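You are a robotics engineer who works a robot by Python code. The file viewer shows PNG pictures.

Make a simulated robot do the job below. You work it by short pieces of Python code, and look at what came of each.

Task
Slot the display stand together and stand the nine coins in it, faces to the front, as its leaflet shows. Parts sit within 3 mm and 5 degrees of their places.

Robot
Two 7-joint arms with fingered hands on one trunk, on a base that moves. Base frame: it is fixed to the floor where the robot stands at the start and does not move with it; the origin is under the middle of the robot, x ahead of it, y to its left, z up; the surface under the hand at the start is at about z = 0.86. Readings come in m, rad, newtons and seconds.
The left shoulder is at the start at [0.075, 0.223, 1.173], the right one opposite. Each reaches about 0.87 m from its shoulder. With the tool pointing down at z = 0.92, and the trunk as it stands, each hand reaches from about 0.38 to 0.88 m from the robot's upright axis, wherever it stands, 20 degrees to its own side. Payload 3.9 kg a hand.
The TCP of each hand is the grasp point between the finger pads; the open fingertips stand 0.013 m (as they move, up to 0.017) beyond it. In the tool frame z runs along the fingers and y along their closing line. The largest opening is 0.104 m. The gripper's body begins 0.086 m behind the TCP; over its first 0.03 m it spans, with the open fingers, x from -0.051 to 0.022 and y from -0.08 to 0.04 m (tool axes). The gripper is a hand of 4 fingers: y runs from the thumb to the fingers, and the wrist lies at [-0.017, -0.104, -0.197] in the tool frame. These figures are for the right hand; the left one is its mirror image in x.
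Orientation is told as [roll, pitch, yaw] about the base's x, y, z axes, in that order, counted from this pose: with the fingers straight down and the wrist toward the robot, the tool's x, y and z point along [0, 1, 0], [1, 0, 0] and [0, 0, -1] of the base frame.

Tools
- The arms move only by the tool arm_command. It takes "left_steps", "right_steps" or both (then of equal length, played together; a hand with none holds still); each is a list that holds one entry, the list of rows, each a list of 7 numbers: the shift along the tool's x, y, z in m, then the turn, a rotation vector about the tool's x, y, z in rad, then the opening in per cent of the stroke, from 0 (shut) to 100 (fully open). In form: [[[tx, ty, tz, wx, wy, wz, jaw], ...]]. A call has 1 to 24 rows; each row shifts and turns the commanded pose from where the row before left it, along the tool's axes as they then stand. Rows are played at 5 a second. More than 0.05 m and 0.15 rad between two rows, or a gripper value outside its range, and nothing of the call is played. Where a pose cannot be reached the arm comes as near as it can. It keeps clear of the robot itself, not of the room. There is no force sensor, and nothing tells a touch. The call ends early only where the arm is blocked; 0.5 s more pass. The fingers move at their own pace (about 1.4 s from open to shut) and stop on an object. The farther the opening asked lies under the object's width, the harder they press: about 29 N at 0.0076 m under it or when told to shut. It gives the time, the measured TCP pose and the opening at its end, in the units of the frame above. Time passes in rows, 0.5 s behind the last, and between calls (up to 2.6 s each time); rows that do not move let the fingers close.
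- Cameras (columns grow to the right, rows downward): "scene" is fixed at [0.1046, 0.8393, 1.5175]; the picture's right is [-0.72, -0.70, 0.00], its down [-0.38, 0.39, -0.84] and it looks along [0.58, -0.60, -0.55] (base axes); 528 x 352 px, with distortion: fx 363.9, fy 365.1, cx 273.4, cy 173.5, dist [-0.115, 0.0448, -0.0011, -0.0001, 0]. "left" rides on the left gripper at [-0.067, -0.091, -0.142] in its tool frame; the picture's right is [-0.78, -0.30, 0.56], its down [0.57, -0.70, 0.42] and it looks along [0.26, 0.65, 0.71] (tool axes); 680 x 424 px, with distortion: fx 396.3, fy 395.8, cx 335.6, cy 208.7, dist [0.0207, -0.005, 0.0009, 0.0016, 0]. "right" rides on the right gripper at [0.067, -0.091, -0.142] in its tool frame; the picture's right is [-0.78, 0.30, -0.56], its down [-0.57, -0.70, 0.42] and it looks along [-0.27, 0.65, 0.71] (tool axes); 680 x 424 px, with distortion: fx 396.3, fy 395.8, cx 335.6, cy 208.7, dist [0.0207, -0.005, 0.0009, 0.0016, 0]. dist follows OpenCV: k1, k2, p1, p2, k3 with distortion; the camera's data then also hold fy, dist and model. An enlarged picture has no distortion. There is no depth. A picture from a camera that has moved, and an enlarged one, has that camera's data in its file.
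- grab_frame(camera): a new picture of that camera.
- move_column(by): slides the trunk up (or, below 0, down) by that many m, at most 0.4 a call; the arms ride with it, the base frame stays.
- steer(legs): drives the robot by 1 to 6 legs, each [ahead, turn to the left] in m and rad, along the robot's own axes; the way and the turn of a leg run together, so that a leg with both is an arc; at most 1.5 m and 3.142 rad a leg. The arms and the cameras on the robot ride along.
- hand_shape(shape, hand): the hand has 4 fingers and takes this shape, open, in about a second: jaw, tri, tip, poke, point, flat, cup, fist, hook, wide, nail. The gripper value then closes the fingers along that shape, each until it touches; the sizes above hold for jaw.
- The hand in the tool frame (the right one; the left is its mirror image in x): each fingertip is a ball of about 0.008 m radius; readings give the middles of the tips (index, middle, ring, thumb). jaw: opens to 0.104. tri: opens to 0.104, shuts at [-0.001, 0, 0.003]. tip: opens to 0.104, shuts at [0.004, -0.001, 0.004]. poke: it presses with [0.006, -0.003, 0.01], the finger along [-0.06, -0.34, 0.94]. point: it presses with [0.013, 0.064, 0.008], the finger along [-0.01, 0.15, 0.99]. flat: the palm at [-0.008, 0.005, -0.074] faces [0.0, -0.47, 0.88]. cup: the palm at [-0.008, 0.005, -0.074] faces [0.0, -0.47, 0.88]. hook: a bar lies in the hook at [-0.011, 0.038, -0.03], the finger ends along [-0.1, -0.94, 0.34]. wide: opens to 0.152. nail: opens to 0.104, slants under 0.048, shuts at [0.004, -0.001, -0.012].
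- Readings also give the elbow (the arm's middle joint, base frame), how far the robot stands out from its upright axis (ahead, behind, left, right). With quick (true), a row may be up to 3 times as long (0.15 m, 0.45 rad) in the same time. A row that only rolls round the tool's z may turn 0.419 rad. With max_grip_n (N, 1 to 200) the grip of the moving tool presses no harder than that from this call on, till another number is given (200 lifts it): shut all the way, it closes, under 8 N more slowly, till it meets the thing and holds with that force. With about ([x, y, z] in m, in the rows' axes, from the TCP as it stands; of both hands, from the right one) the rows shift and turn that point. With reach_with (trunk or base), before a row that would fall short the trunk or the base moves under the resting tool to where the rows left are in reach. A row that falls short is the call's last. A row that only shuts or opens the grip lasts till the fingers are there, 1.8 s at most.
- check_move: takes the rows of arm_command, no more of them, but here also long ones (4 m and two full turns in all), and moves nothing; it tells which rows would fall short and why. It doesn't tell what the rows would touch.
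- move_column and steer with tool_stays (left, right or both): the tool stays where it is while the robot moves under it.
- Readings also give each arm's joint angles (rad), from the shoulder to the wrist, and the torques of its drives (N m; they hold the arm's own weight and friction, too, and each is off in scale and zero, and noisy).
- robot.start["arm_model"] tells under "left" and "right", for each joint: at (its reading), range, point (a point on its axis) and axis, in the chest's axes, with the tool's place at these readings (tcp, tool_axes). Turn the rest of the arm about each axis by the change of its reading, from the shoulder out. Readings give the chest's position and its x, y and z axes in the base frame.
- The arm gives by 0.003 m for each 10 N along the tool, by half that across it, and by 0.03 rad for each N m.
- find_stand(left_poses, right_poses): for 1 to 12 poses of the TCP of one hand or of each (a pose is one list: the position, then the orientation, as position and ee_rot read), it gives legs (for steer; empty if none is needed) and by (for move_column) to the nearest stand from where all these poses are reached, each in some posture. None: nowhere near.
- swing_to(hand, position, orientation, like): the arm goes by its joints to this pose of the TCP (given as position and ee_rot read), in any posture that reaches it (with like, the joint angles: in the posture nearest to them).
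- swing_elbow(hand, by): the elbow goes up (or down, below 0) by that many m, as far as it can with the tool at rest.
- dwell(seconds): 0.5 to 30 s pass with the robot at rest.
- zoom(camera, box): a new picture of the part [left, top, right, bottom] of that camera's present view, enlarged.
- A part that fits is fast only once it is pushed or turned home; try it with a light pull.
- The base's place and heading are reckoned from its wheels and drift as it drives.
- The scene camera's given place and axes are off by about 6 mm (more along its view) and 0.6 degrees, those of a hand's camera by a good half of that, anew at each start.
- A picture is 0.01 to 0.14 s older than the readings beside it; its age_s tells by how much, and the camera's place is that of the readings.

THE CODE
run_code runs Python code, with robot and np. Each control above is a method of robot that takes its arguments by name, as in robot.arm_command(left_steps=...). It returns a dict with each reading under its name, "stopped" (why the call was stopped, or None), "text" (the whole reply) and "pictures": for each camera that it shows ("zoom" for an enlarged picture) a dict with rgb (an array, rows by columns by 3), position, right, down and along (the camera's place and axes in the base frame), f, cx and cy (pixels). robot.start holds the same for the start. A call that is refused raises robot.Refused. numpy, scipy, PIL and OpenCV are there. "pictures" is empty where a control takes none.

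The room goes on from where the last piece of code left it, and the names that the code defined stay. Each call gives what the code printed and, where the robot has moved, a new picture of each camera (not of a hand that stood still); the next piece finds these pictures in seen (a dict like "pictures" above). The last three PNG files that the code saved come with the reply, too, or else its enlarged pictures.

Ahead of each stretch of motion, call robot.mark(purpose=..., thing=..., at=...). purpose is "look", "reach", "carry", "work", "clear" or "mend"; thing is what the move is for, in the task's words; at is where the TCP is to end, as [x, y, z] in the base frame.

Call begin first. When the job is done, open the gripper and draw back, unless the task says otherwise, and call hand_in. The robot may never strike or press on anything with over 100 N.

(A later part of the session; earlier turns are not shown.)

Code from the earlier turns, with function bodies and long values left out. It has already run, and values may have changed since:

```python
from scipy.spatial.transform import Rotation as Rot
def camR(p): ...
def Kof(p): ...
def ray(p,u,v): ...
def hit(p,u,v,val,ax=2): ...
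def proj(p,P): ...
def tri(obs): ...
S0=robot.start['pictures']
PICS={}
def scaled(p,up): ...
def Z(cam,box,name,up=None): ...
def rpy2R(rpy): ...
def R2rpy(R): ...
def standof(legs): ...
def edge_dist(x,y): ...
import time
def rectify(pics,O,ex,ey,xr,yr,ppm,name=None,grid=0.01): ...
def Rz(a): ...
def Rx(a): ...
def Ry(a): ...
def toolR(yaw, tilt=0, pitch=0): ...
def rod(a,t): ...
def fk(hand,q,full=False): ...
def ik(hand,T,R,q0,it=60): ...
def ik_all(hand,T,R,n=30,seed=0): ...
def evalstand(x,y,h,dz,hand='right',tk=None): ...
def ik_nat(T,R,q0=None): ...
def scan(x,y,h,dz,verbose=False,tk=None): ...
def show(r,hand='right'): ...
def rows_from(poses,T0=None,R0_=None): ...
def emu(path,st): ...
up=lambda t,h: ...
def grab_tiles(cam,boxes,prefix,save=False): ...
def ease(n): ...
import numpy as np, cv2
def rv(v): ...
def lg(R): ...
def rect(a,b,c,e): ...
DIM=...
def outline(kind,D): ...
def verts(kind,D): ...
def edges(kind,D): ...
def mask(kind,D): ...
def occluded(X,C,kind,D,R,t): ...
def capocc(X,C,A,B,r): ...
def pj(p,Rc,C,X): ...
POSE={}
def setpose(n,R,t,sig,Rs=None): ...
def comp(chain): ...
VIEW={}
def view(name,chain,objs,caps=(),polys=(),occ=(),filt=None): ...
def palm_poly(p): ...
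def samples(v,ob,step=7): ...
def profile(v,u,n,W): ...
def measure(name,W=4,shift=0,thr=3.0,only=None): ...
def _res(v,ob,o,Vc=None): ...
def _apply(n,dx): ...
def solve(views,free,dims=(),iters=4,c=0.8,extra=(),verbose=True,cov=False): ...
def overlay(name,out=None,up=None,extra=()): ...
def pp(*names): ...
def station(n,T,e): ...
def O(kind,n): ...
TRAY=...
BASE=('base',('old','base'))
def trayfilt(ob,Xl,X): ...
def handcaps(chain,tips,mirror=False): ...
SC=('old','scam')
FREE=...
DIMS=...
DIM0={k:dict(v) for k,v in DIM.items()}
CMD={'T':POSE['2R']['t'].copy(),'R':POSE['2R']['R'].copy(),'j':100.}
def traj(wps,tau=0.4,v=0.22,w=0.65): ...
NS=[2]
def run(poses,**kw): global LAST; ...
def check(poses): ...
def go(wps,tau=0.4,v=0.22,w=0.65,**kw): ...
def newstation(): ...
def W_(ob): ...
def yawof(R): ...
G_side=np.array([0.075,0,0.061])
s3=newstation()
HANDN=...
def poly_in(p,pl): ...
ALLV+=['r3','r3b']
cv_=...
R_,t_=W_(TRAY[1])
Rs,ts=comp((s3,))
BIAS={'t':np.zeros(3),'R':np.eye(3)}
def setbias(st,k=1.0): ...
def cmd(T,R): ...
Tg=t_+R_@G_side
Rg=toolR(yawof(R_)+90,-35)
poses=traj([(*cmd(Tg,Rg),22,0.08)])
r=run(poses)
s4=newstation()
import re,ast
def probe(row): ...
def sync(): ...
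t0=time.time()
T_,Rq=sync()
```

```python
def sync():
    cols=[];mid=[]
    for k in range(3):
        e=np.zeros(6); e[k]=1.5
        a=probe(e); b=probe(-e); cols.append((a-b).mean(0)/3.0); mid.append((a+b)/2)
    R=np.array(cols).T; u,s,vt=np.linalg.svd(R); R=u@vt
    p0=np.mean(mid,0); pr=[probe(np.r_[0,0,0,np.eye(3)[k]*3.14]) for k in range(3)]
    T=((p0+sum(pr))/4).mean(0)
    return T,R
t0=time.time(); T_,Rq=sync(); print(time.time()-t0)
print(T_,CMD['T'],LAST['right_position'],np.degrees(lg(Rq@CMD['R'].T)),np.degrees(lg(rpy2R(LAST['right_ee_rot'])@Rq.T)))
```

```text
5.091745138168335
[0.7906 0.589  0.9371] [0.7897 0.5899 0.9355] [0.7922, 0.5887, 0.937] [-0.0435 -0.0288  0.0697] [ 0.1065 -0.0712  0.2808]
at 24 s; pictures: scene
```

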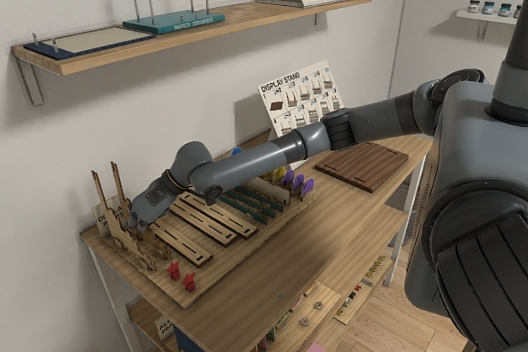

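```python
CMD['T'],CMD['R']=T_,Rq
HANDC=np.array([(328,238),(340,215),(362,180),(385,165),(443,113),(470,98),(560,113),(690,158),(690,430),(608,430),(546,323),(455,358),(440,373),(380,358),(312,326),(311,296),(335,277),(372,275),(362,262),(338,256)],float)
def inhand(name,st,ob,sig=(.003,.003,.003,.05,.05,.05)):
    Rs,ts=comp((st,)); R,t=comp(ob[1]); setpose(name,Rs.T@R,Rs.T@(t-ts),sig)
def armcaps(st,r=None):
    r=r or LAST; R,t=comp((st,)); T=lambda p:R@np.array(p)+t
    w=T([-0.017,-0.104,-0.197]); e=np.array(r['right_elbow'])
    return handcaps((st,),r['right_fingertips'])+[(T([-0.015,0.01,-0.095]),T([-0.017,-0.07,-0.15]),0.045),(T([-0.017,-0.07,-0.15]),w,0.058),(w,e,0.058),(T([0.067,-0.091,-0.142]),T([0.07,-0.11,-0.17]),0.035),(T([0,-0.05,-0.1]),T([0,-0.055,-0.06]),0.025)]
inhand('ihB0',s4,TRAY[1]); ob=('side',(s4,'ihB0'))
for n in ('r4','r4b'): view(n,(s4,'heR'),[TRAY[0],TRAY[2],ob],polys=[poly_in(PICS[n],HANDC)],filt=trayfilt); print(measure(n,W=3,shift=14))
view('s6',SC,[ob],occ=[TRAY[0]],caps=armcaps(s4),filt=trayfilt); print(measure('s6',W=3,shift=8))
vs=['r4','r4b','s6']
solve(vs,[s4,'ihB0'],c=1.5)
for W in (3,2):
    for n in vs: measure(n,W=W)
    solve(vs,[s4,'ihB0'])
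pp(ob[1],s4); R,t=comp(('ihB0',)); print('tcp in side',-R.T@t*1000, 'tool rot vs nominal',np.degrees(lg(R.T@toolR(90,-35).T)))
overlay('r4')
```

```text
{'sideA': (90, (-1, 7)), 'shA': (115, (6, 14)), 'ihB0': (111, (-12, 11))}
{'sideA': (28, (-4, 1)), 'shA': (115, (3, 14)), 'ihB0': (111, (-2, 14))}
{'ihB0': (81, (1, -1))}
{'r4': (316, 0.57), 'r4b': (254, 0.45), 's6': (81, 0.53)}
{'r4': (345, 0.42), 'r4b': (299, 0.41), 's6': (82, 0.26)}
{'r4': (340, 0.35), 'r4b': (303, 0.36), 's6': (83, 0.31)}
('4R', 'ihB0') [715.1 582.7 876. ] [1.91 0.16 5.73]
4R [790.  590.5 937.5] [ 179.96   35.1  -174.16]
tcp in side [75.1193  2.2648 61.6919] tool rot vs nominal [-1.8756 -0.2568  0.1364]
at 24 s; pictures: ov_r4.png
```

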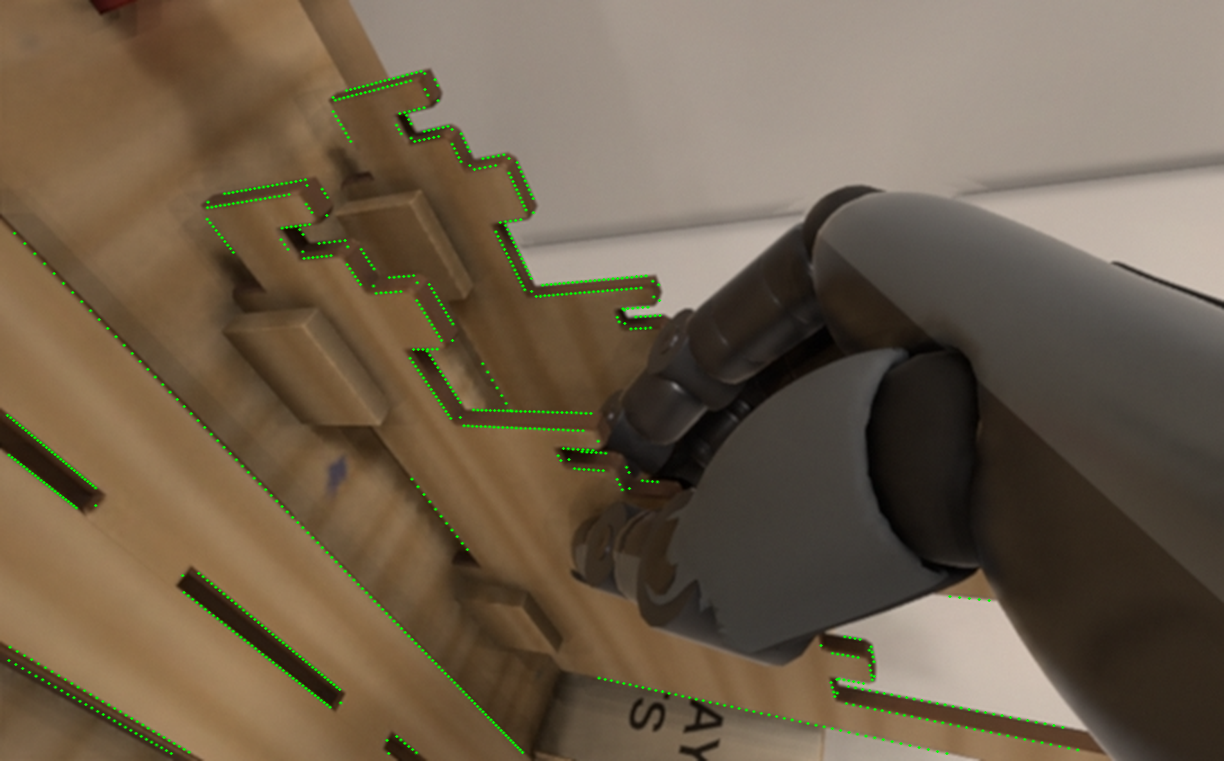

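```python
SSIG=[.001]*3+[.0012]*3
for n in ('0R','1R','2R','0L','1L',s3,s4): POSE[n]['sig']=np.array(SSIG)
def newstation(free=True):
    NS[0]+=1; n=f'{NS[0]}R'; T=np.array(LAST['right_position'])
    if free:
        station(n,(T+CMD['T'])/2,LAST['right_ee_rot']); POSE[n]['sig'][:3]=0.0008
    else: station(n,T,LAST['right_ee_rot'])
    return n
Rb_,tb_=W_(BASE); print(tb_,yawof(Rb_))
def side_target(s,h):   # s=-1 right, +1 left ; h: height over the seated place
    Rb_,tb_=W_(BASE); return Rb_,tb_+Rb_@np.array([SX0[0],s*SPAN[0]/2,-DIM['side']['b']/1000+h])
SX0=[-0.0685]; SPAN=[0.2386]
Rp,tp=side_target(-1,0.035); hov=tp+Rp@np.array([0.0755,0,0.0617]); Rh=toolR(yawof(Rp)+90,-35); print(hov)
robot.mark(purpose='carry',thing='first side panel',at=list(map(float,hov-[0,0,0.035])))
T0=CMD['T'].copy(); R0c=CMD['R'].copy()
r=go([(T0+[0,-0.001,0.05],R0c,0,0.07),(T0+[-0.02,-0.06,0.09],R0c,0),([0.72,0.3,1.04],toolR(95,-35),0),([0.65,0.02,1.04],toolR(94,-35),0),(hov+[0,0.01,0.04],Rh,0),(hov,Rh,0,0.1)],v=0.235)
print(r['right_fingertips'])
s5=newstation()
Z('right',[0,0,680,424],'r5',1.8); Z('right',[80,130,400,424],'r5b',1.8); Z('scene',[312,75,422,202],'s7',2.4)
```

```text
[ 0.6299 -0.143   0.884 ] 3.400946128602762
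[ 0.644  -0.2617  0.9683]
t 30.4 rows 27 pos [ 0.6431 -0.2604  0.9681] err mm [-0.9  1.3 -0.2] deg [ 0.11 -0.   -0.01] w 0.0007 q [ 2.9   2.52 -2.58  0.68  1.96 -1.62 -2.57] tq [  2.08 -19.84   5.48   2.54   0.4    0.     0.1 ] chest z 1.2696
[[0.0068, 0.0078, 0.0043], [-0.0115, 0.007, 0.0025], [-0.03, -0.0041, -0.0646], [0.0009, -0.0057, 0.0015]]
at 30 s; pictures: scene, right, r5.png, r5b.png, s7.png
```

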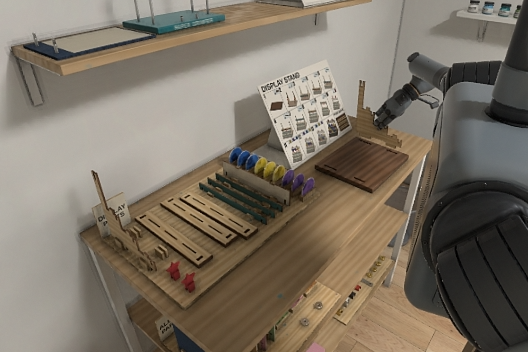

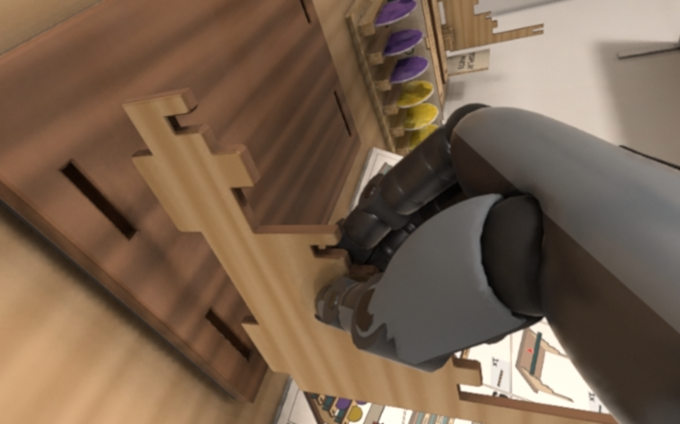

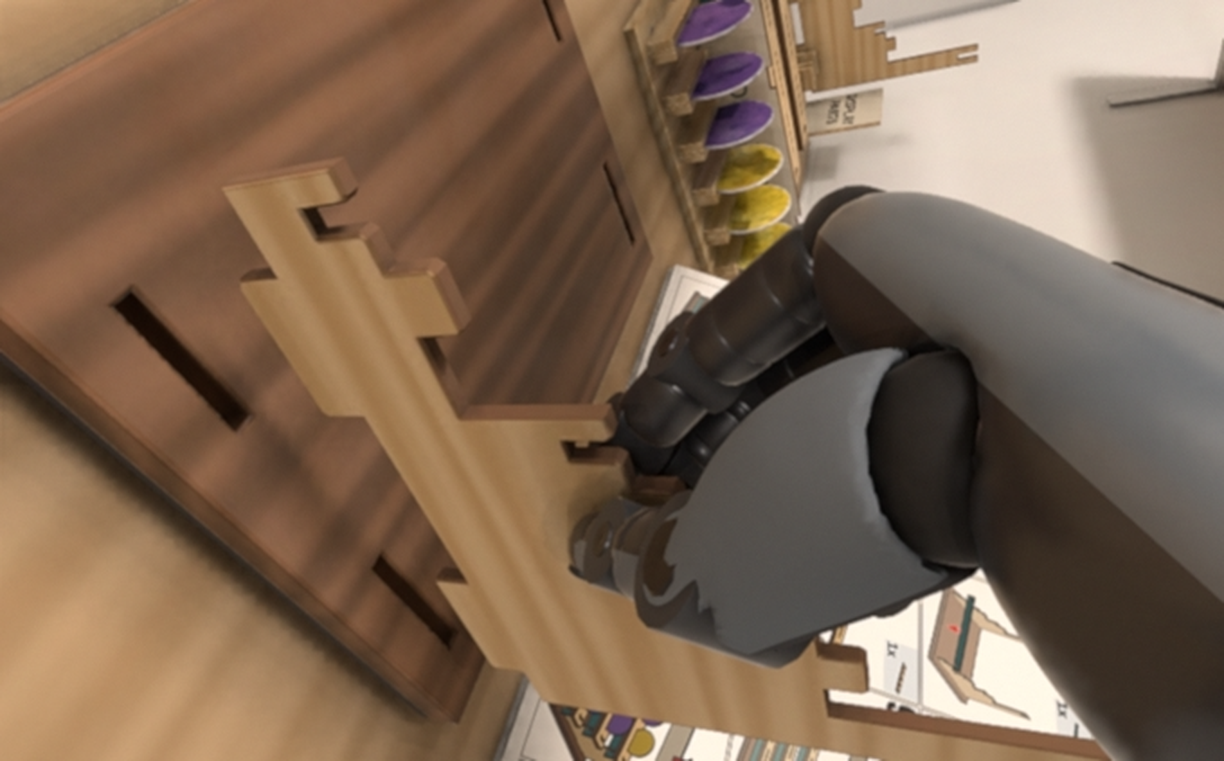

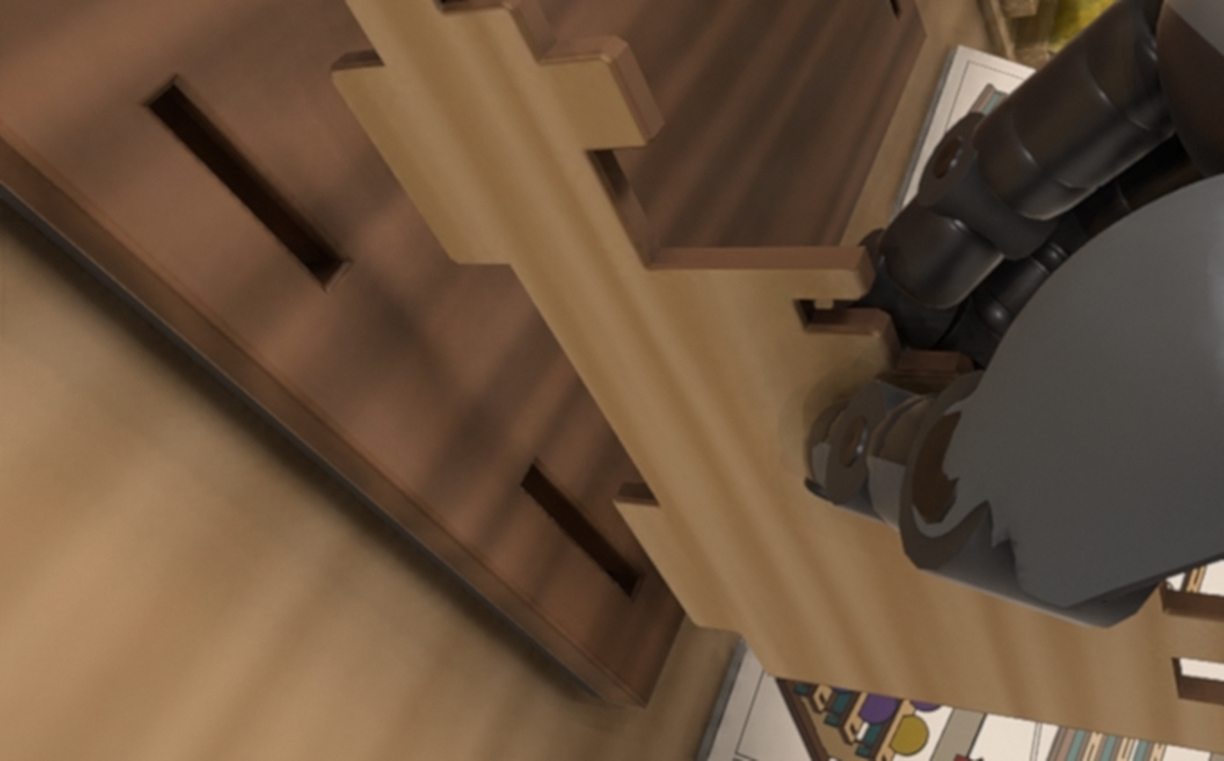

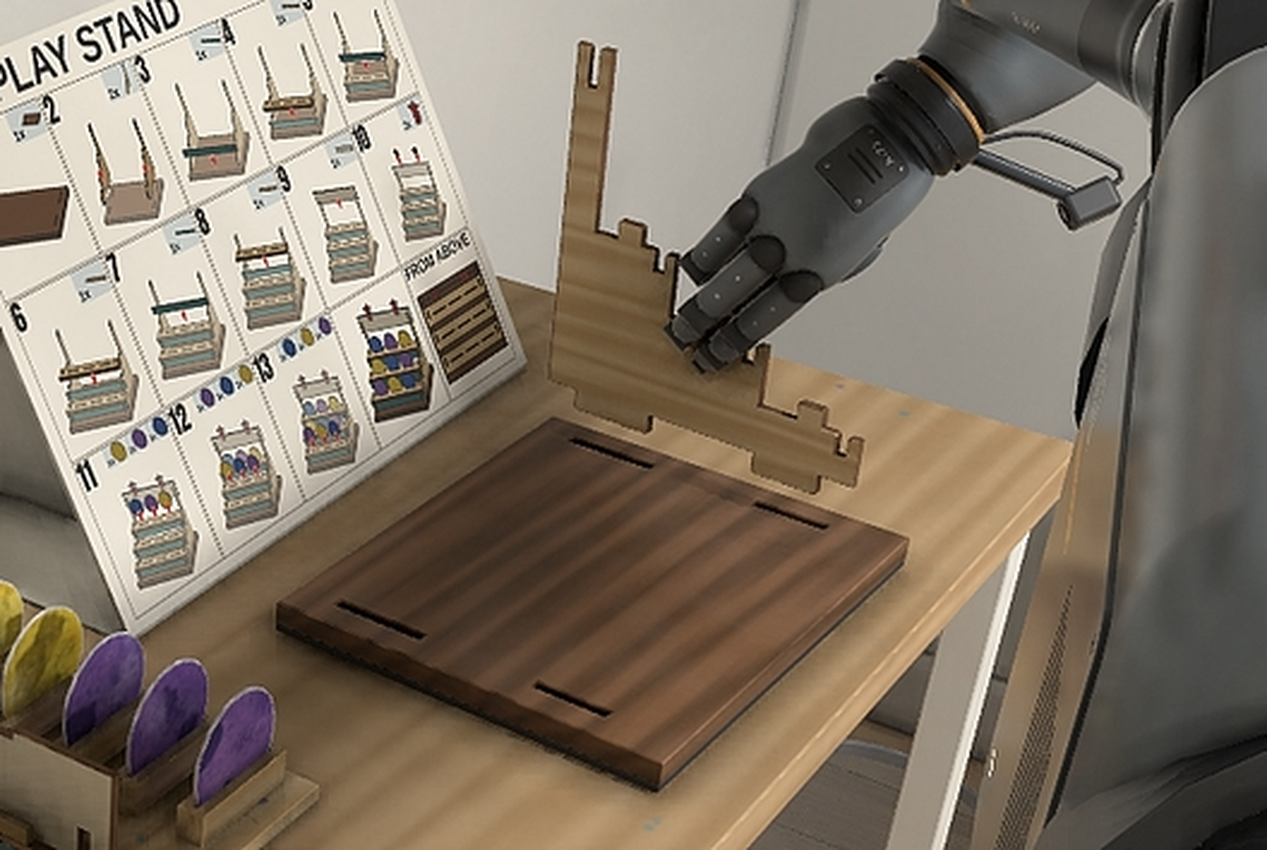

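```python
Z('right',[40,130,210,260],'r5c',1.8); Z('right',[170,290,340,410],'r5d',1.8); Z('scene',[345,75,415,165],'s7b',2.4)
grab_tiles('right',[[270,0,560,181],[100,60,270,166]],'R5_')
POSE['ihB1']={k:v.copy() for k,v in POSE['ihB0'].items()}; POSE['ihB1']['sig']=np.array([.01]*3+[.15]*3)
ob=('side',(s5,'ihB1'))
def pts(name,lst):
    for chain,X,uv in lst: VIEW[name]['pts'].append((chain,np.array(X,float)/1000,np.array(uv,float)))
for n in ('r5','r5b','r5c','r5d','R5_1'): view(n,(s5,'heR'),[BASE,ob],polys=[poly_in(PICS[n],HANDC)])
view('R5_0',(s5,'heR'),[BASE,TRAY[0]],occ=[ob],polys=[poly_in(PICS['R5_0'],HANDC)],filt=trayfilt)
for n in ('s7','s7b'): view(n,SC,[BASE,ob],caps=armcaps(s5))
g=DIM['side']; h=g['t']/2
pts('r5',[(ob[1],(g['f'],-h,g['b']),(222,188)),(ob[1],(0,-h,g['b']),(277,280)),(ob[1],(g['f']+g['pitch'],-h,g['h1']),(461,420)),(ob[1],(g['p0'],-h,g['h1']+2*g['dh']),(828,716)),(ob[1],(g['r'],-h,g['b']),(543,702))])
pts('s7',[(ob[1],(g['r'],h,g['top']),(577,45)),(ob[1],(g['f'],h,g['b']),(855,488)),(ob[1],(g['r'],h,g['b']),(548,377))])
solve(['r5','s7'],['ihB1'],iters=6); pp(ob[1])
overlay('r5');overlay('s7b')
```

```text
{}
('5R', 'ihB1') [ 568.3 -262.1  906.9] [-2.77  1.5  -2.31]
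at 30 s; pictures: s7b.png, ov_r5.png, ov_s7b.png
```

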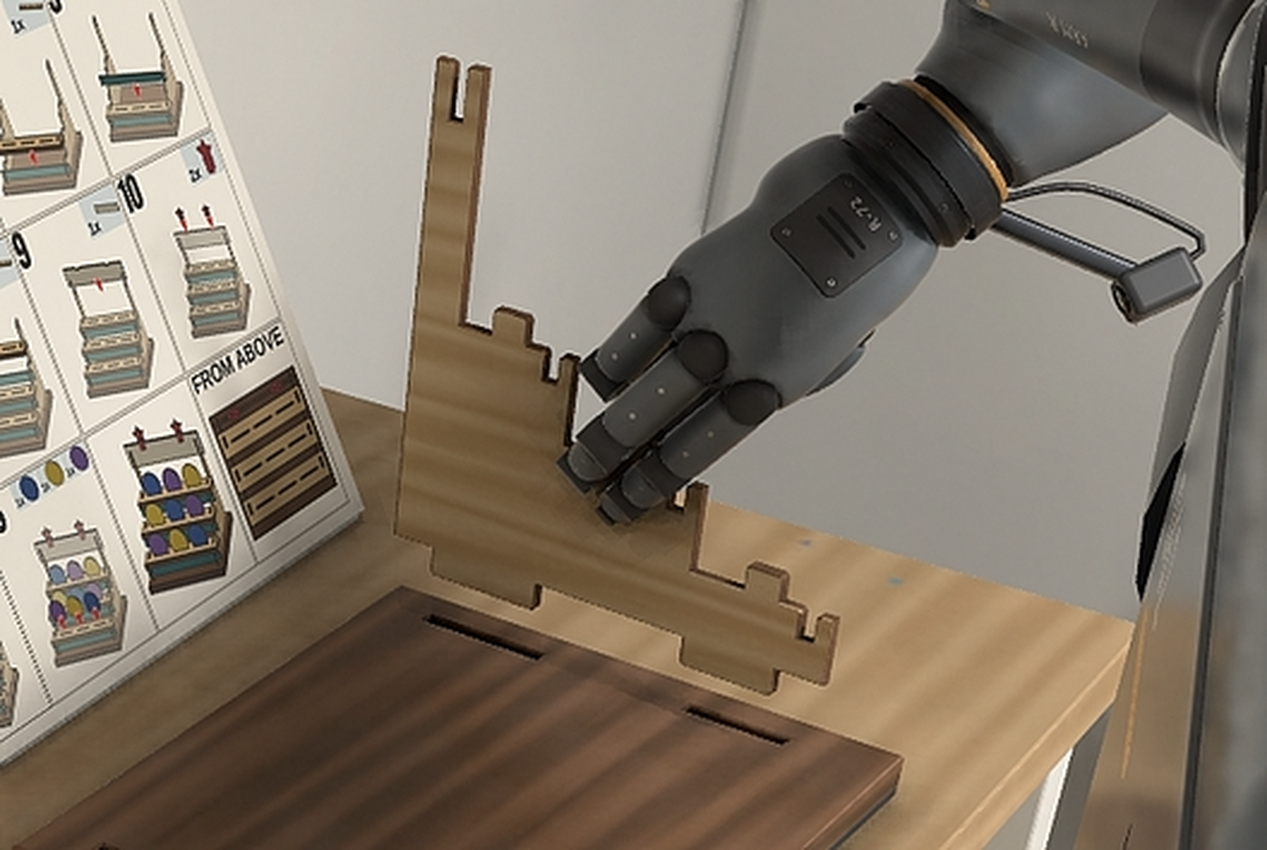

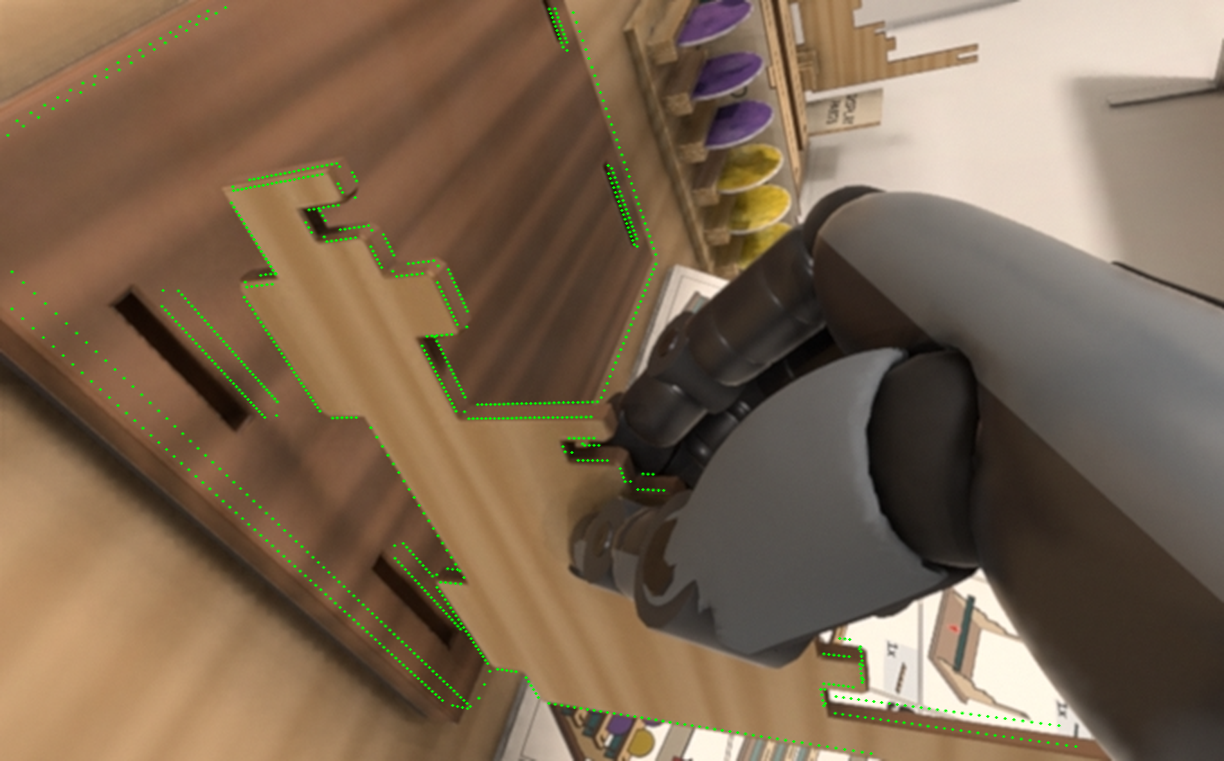

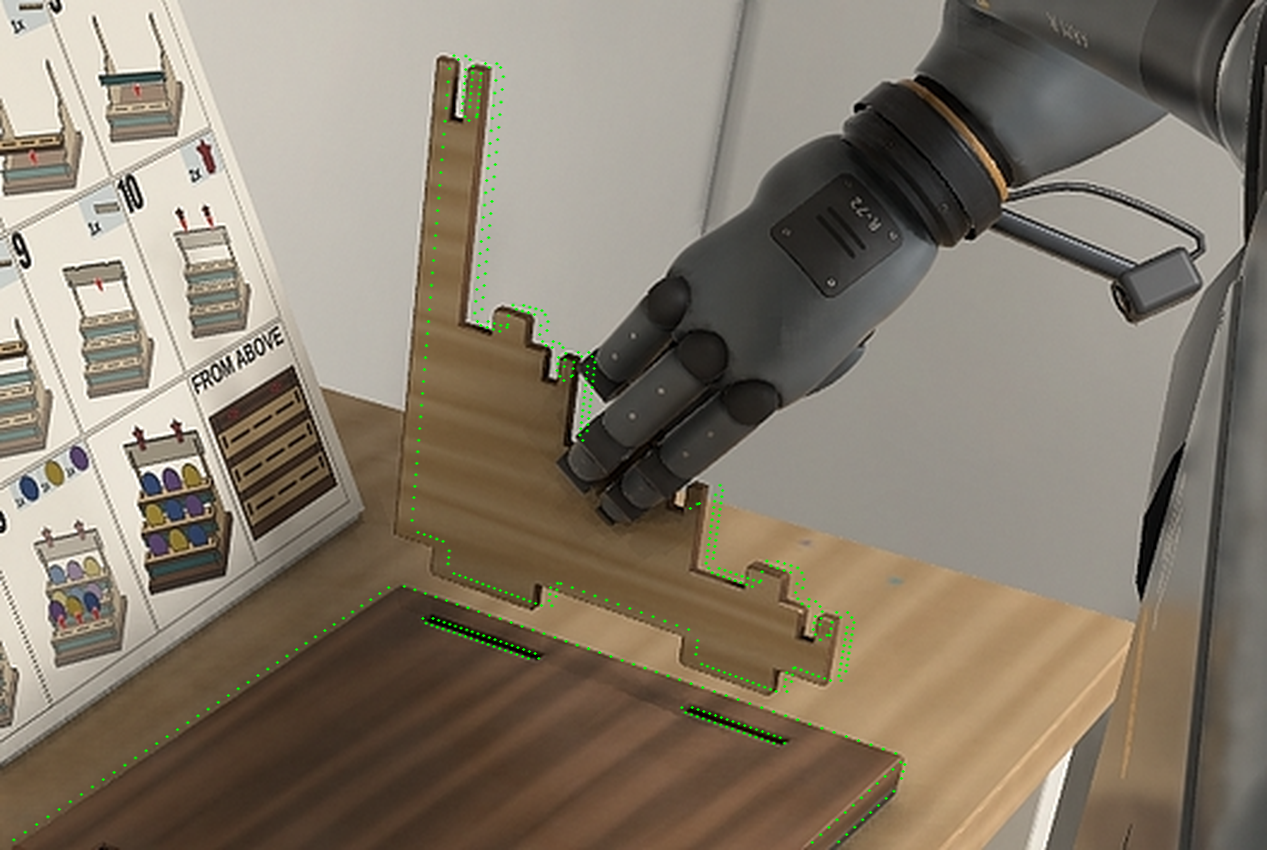

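```python
b=DIM['base']; b.update(w=8.5,S=238.5,a0=-71.5,a1=-28,b0=33,b1=86.5); DIM0['base']=dict(b); y0=-b['S']/2; w2=b['w']/2
bc=BASE[1]
pts('r5',[(bc,(b['a0'],y0+w2,0),(132,286)),(bc,(b['a0'],y0-w2,0),(109,304)),(bc,(b['a1'],y0+w2,0),(250,414)),(bc,(b['a1'],y0-w2,0),(235,432)),(bc,(b['b0'],y0+w2,0),(381,555)),(bc,(b['b1'],y0-w2,0),(450,648)),(bc,(b['Lx']/2,-b['Ly']/2,0),(459,721)),(bc,(b['Lx']/2,b['Ly']/2,0),(652,259))])
new=['r5','r5b','r5c','r5d','R5_0','R5_1','s7','s7b']
for n in ('r0a','r0b'): VIEW[n]['obs'].pop(BASE,None)
ALLV+=['r4','r4b','s6']+new; FREE+=[s4,'ihB0',s5,'ihB1']
solve(ALLV,FREE,iters=5,verbose=False)
for n in new+['r0a','r0b','s4a']: print(n,measure(n,W=3,shift=8))
solve(ALLV,FREE,iters=3,verbose=False)
for n in new: VIEW[n]['pts']=[]
DIMS=[(kd,k) for kd in('side','riser','header','shelf','base') for k in DIM[kd]]
for W,sh in ((3,3),(2,0),(2,0)):
    for n in ALLV: measure(n,W=W,shift=sh if n in new+['r0a','r0b'] else 0)
    cv_=solve(ALLV,FREE,DIMS,iters=2,cov=True,verbose=False)
solve(ALLV,FREE,DIMS,iters=1)
pp('heR','old','scam','tray',BASE[1],ob[1]); print({k:cv_[k] for k in('heR','old','scam','tray','base')})
for n in ('0R','1R','2R',s3,s4,s5): print(n,(POSE[n]['t']-POSE[n]['t0'])*1000,np.degrees(lg(POSE[n]['R']@POSE[n]['R0'].T)))
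for k in('side','riser','header','shelf','base'): print(k,{a:round(float(b),1) for a,b in DIM[k].items()})
overlay('r5c');overlay('r5');overlay('s7b')
```

```text
r5 {'base': (150, (1, -1)), 'ihB1': (185, (0, 0))}
r5b {'base': (149, (-1, 4)), 'ihB1': (185, (1, 1))}
r5c {'base': (59, (6, -6)), 'ihB1': (91, (3, -2))}
r5d {'base': (136, (-4, 6)), 'ihB1': (80, (3, 1))}
R5_0 {'base': (85, (3, -3)), 'sideA': (76, (-2, 7))}
R5_1 {'ihB1': (174, (0, -1))}
s7 {'base': (107, (1, 0)), 'ihB1': (128, (0, 1))}
s7b {'base': (64, (2, 0)), 'ihB1': (147, (0, 1))}
r0a {'ri1': (24, (-1, 1)), 'ri2': (44, (0, 0)), 'ri3': (71, (-1, 1)), 'hdr': (99, (0, 0)), 'base': (20, (-1, -4))}
r0b {'base': (127, (-2, -4))}
s4a {'base': (202, (1, -1))}
{'s1a': (295, 0.22), 's1b': (396, 0.23), 's1c': (170, 0.15), 'S1_0': (487, 0.18), 'S1_1': (308, 0.24), 'S1_2': (563, 0.2), 'S1_3': (441, 0.16), 's4a': (195, 0.22), 'r0a': (252, 0.35), 'r0b': (117, 0.59), 'r1a': (627, 0.46), 'R1_0': (620, 0.3), 'R1_1': (740, 0.31), 'R1_2': (598, 0.33), 'r2a': (270, 0.25), 'l0a': (443, 0.24), 'L1_0': (520, 0.18), 'L1_1': (365, 0.19), 'L1_2': (325, 0.37), 'L1_3': (260, 0.35), 'r3': (282, 0.23), 'r3b': (306, 0.28), 'r4': (339, 0.33), 'r4b': (301, 0.35), 's6': (82, 0.27), 'r5': (333, 0.4), 'r5b': (343, 0.38), 'r5c': (196, 0.28), 'r5d': (242, 0.43), 'R5_0': (157, 0.48), 'R5_1': (184, 0.24), 's7': (232, 0.26), 's7b': (208, 0.25)}
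heR [  65.5  -89.5 -140.5] [ 30.67  33.59 159.5 ]
old [2.2 1.1 0. ] [ 0.   -0.    0.25]
scam [  96.8  845.  1526.6] [-122.87   -0.03 -136.06]
tray [ 0.  -0.   0.2] [-0.  0. -0.]
('old', 'base') [ 625.6 -149.1  883.6] [ 0.   -0.    3.26]
('5R', 'ihB1') [ 566.8 -261.8  907.6] [-1.94  1.66 -2.03]
{'heR': array([1.  , 1.04, 1.54, 0.06, 0.05, 0.06]), 'old': array([1.2 , 1.35, 0.01, 0.  , 0.  , 0.07]), 'scam': array([1.63, 1.44, 1.68, 0.03, 0.04, 0.09]), 'tray': array([0.  , 0.  , 1.53, 0.  , 0.  , 0.  ]), 'base': array([1.15, 1.04, 1.53, 0.01, 0.01, 0.09])}
0R [-0.8156 -0.2466  0.6215] [ 0.0652 -0.0175 -0.055 ]
1R [0.9623 0.6893 0.3743] [ 0.0232 -0.0514  0.0589]
2R [ 0.4544 -1.1177  0.7028] [-0.0127 -0.0315  0.0084]
3R [ 0.2001 -1.1738 -0.7457] [-0.0091  0.0213 -0.1004]
4R [-1.3284  0.3104 -0.1505] [-0.0279  0.017  -0.0375]
5R [ 0.4278  1.2661 -0.6016] [-0.0194 -0.0215  0.0855]
side {'t': 4.9, 'f': -20.5, 'r': 172.3, 'b': 12.0, 'h1': 38.8, 'dh': 35.2, 'pitch': 60.0, 'n0': -14.2, 'nw': 6.6, 'nd': 12.1, 't0': 1.6, 'tw': 14.6, 'th': 11.1, 'p0': 151.5, 'top': 211.1, 'pn': 158.3, 'pd': 22.2, 'a1': 38.5, 'b0': 105.3, 'b1': 153.1}
riser {'t': 4.6, 'L': 269.6, 'H': 22.9, 'S': 240.3, 'nw': 7.0, 'nd': 11.8}
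header {'t': 4.6, 'L': 269.1, 'H': 53.5, 'S': 239.8, 'nw': 6.4, 'nd': 18.0, 'sp': 70.1, 'sw': 17.5, 'sd': 4.7}
shelf {'t': 13.1, 'L': 268.0, 'W': 43.8, 'S': 239.8, 'mw': 7.8, 'ml': 18.1, 'mo': 4.9, 'cp': 73.9, 'cl': 52.9, 'cw': 4.1}
base {'t': 13.1, 'Lx': 220.0, 'Ly': 279.2, 'S': 239.9, 'w': 5.8, 'a0': -71.0, 'a1': -28.5, 'b0': 34.2, 'b1': 85.7}
at 30 s; pictures: ov_r5c.png, ov_r5.png, ov_s7b.png
```

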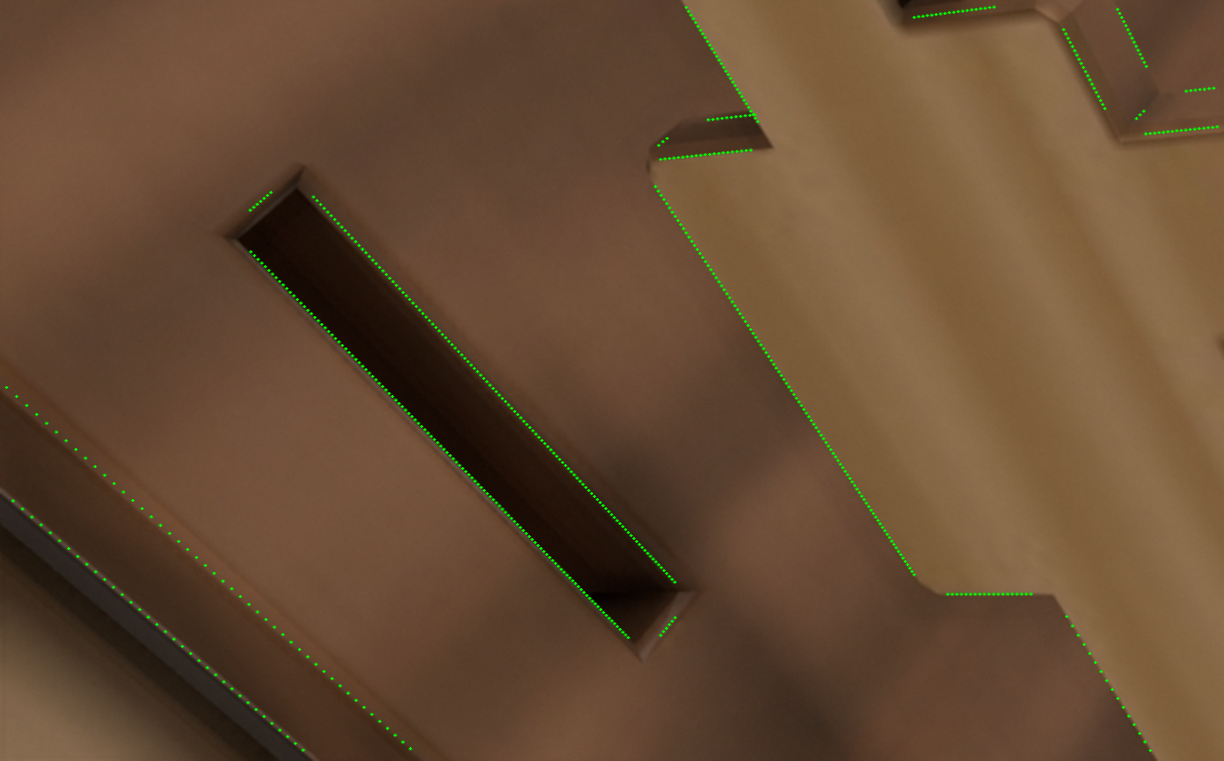

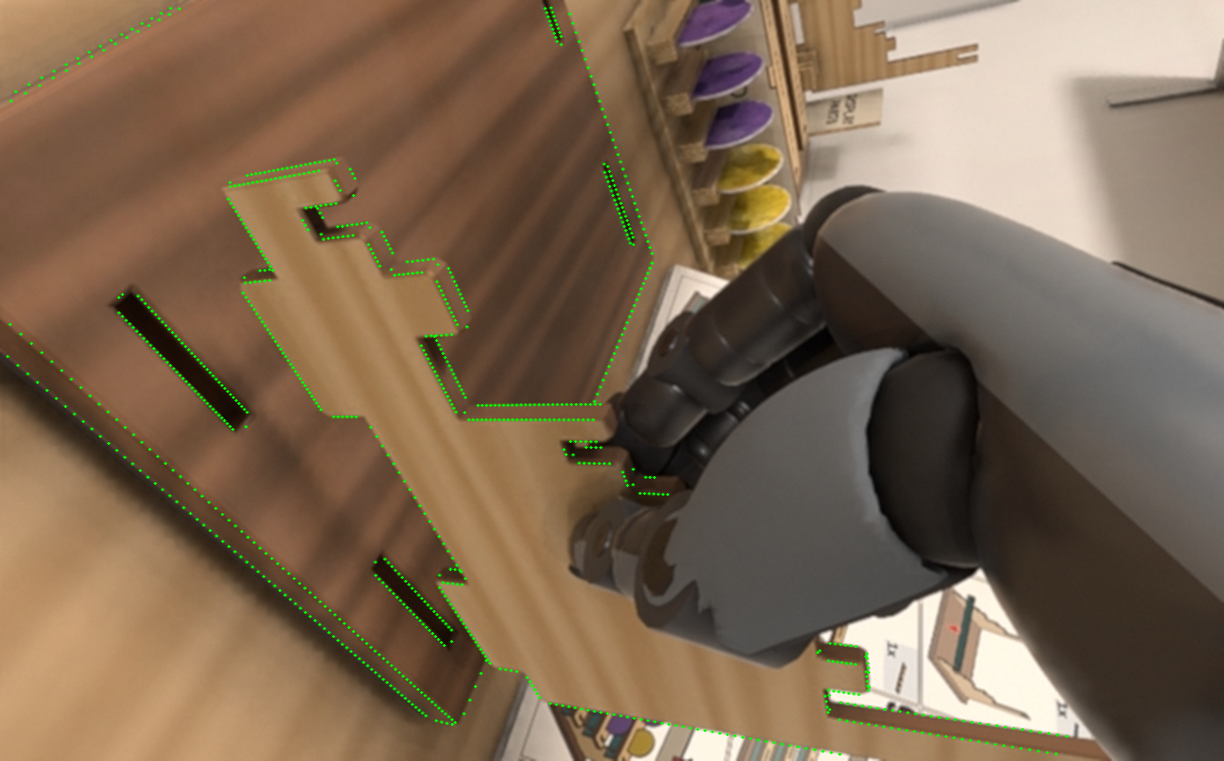

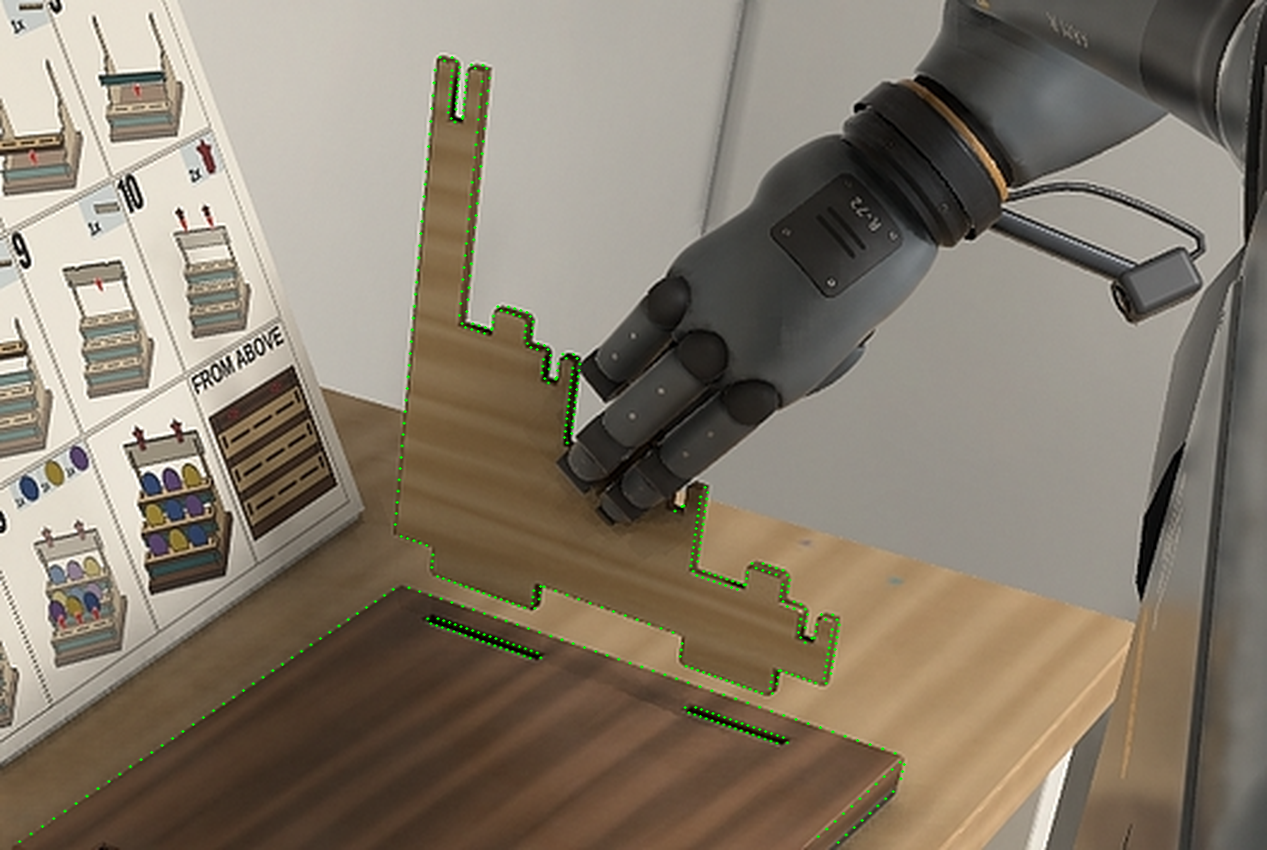

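```python
_verts,_edges,_outline,_samples=verts,edges,outline,samples
DIM['base'].update(c=1.2,w=5.9,a0=-69.6,a1=-29.8,b0=35.5,b1=84.4); DIM0['base']=dict(DIM['base'])
def outline(kind,D):
    if kind=='base':
        D=dict(D); c=D['c']; D.update(w=D['w']+2*c,a0=D['a0']-c,a1=D['a1']+c,b0=D['b0']-c,b1=D['b1']+c)
    return _outline(kind,D)
def verts(kind,D):
    V=_verts(kind,D)
    if kind=='base':
        l=_outline(kind,D)[0][1:]; p=np.array([q for a in l for q in a],float)
        V=np.vstack([V,np.c_[p,np.full(len(p),-D['c'])]/1000])
    return V
def edges(kind,D):
    E=_edges(kind,D)
    if kind=='base': E=np.vstack([E,[(40+4*k+i,40+4*k+(i+1)%4) for k in range(4) for i in range(4)]])
    return E
def samples(v,ob,step=7):
    s=_samples(v,ob,step)
    if s is None or ob[0]!='base': return s
    I,S,u,n=s; R,t=comp(ob[1]); C=R.T@(comp(v['chain'])[1]-t); V=verts('base',DIM['base'])
    a=I[:,0]; hole=(a>=24); inner=a>=40; side=np.where(inner,(a-40)%4,(a-24)%4)
    nin=np.array([[0,1,1],[-1,0,1],[0,-1,1],[1,0,1.]])[side%4]/np.sqrt(2)
    dv=C-V[a]; f=(dv*nin).sum(1)/np.linalg.norm(dv,axis=1)
    ok=~hole|(inner&(f>0.03))|(~inner&(f<-0.03))
    return (I[ok],S[ok],u[ok],n[ok]) if ok.any() else None
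for k in DIM: DIM0[k]=dict(DIM[k])
DIMS=[(kd,k) for kd in('side','riser','header','shelf','base') for k in DIM[kd] if k!='c']
for W in (3,2,2):
    for n in ALLV: measure(n,W=W if n in new+['r0b'] else 2)
    solve(ALLV,FREE,DIMS,iters=2,verbose=False)
solve(ALLV,FREE,DIMS,iters=1)
pp('heR','old','scam','tray',BASE[1],ob[1])
for k in('side','base'): print(k,{a:round(float(b),1) for a,b in DIM[k].items()})
def rel(ob,ref=None):
    Rb,tb=comp((ref or BASE)[1]); R,t=comp(ob[1]); return Rb.T@R,Rb.T@(t-tb)
R,t=rel(ob); print('side in base',t*1000,Rot.from_matrix(R).as_euler('xyz',degrees=True))
R,t=comp(('ihB1',)); print('tcp in side',-R.T@t*1000,'in tool',np.degrees(lg(R@toolR(90,-35))))
overlay('r5c');overlay('r5d');overlay('r0b')
```

```text
{'s1a': (295, 0.23), 's1b': (396, 0.21), 's1c': (170, 0.18), 'S1_0': (488, 0.17), 'S1_1': (306, 0.24), 'S1_2': (566, 0.2), 'S1_3': (441, 0.15), 's4a': (196, 0.42), 'r0a': (252, 0.34), 'r0b': (113, 0.59), 'r1a': (625, 0.46), 'R1_0': (620, 0.32), 'R1_1': (740, 0.31), 'R1_2': (596, 0.32), 'r2a': (268, 0.26), 'l0a': (445, 0.24), 'L1_0': (525, 0.18), 'L1_1': (369, 0.2), 'L1_2': (325, 0.38), 'L1_3': (260, 0.34), 'r3': (283, 0.24), 'r3b': (306, 0.27), 'r4': (339, 0.33), 'r4b': (300, 0.33), 's6': (82, 0.22), 'r5': (327, 0.39), 'r5b': (339, 0.27), 'r5c': (201, 0.2), 'r5d': (236, 0.11), 'R5_0': (156, 0.62), 'R5_1': (183, 0.21), 's7': (231, 0.36), 's7b': (208, 0.37)}
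heR [  65.6  -89.9 -140.7] [ 30.65  33.61 159.47]
old [ 2.2 -0.5  0. ] [ 0.   -0.    0.31]
scam [  95.8  846.1 1528. ] [-122.89    0.01 -136.06]
tray [ 0.  -0.  -0.4] [-0.  0. -0.]
('old', 'base') [ 625.6 -149.9  883.7] [-0.   -0.    3.34]
('5R', 'ihB1') [ 566.8 -262.5  907.3] [-1.94  1.63 -2.07]
side {'t': 4.9, 'f': -20.6, 'r': 172.8, 'b': 12.1, 'h1': 38.9, 'dh': 35.3, 'pitch': 60.2, 'n0': -14.2, 'nw': 6.6, 'nd': 12.1, 't0': 1.6, 'tw': 14.7, 'th': 11.1, 'p0': 151.9, 'top': 211.8, 'pn': 158.7, 'pd': 22.3, 'a1': 38.7, 'b0': 105.8, 'b1': 153.6}
base {'t': 13.4, 'Lx': 220.1, 'Ly': 279.5, 'S': 239.1, 'w': 5.6, 'a0': -69.9, 'a1': -29.1, 'b0': 35.4, 'b1': 84.3, 'c': 1.2}
side in base [ -65.167  -108.9555   23.6136] [-1.9381  1.6309 -5.4014]
tcp in side [75.0983  2.8507 62.6158] in tool [4.7443 1.7463 3.377 ]
at 30 s; pictures: ov_r5c.png, ov_r5d.png, ov_r0b.png
```

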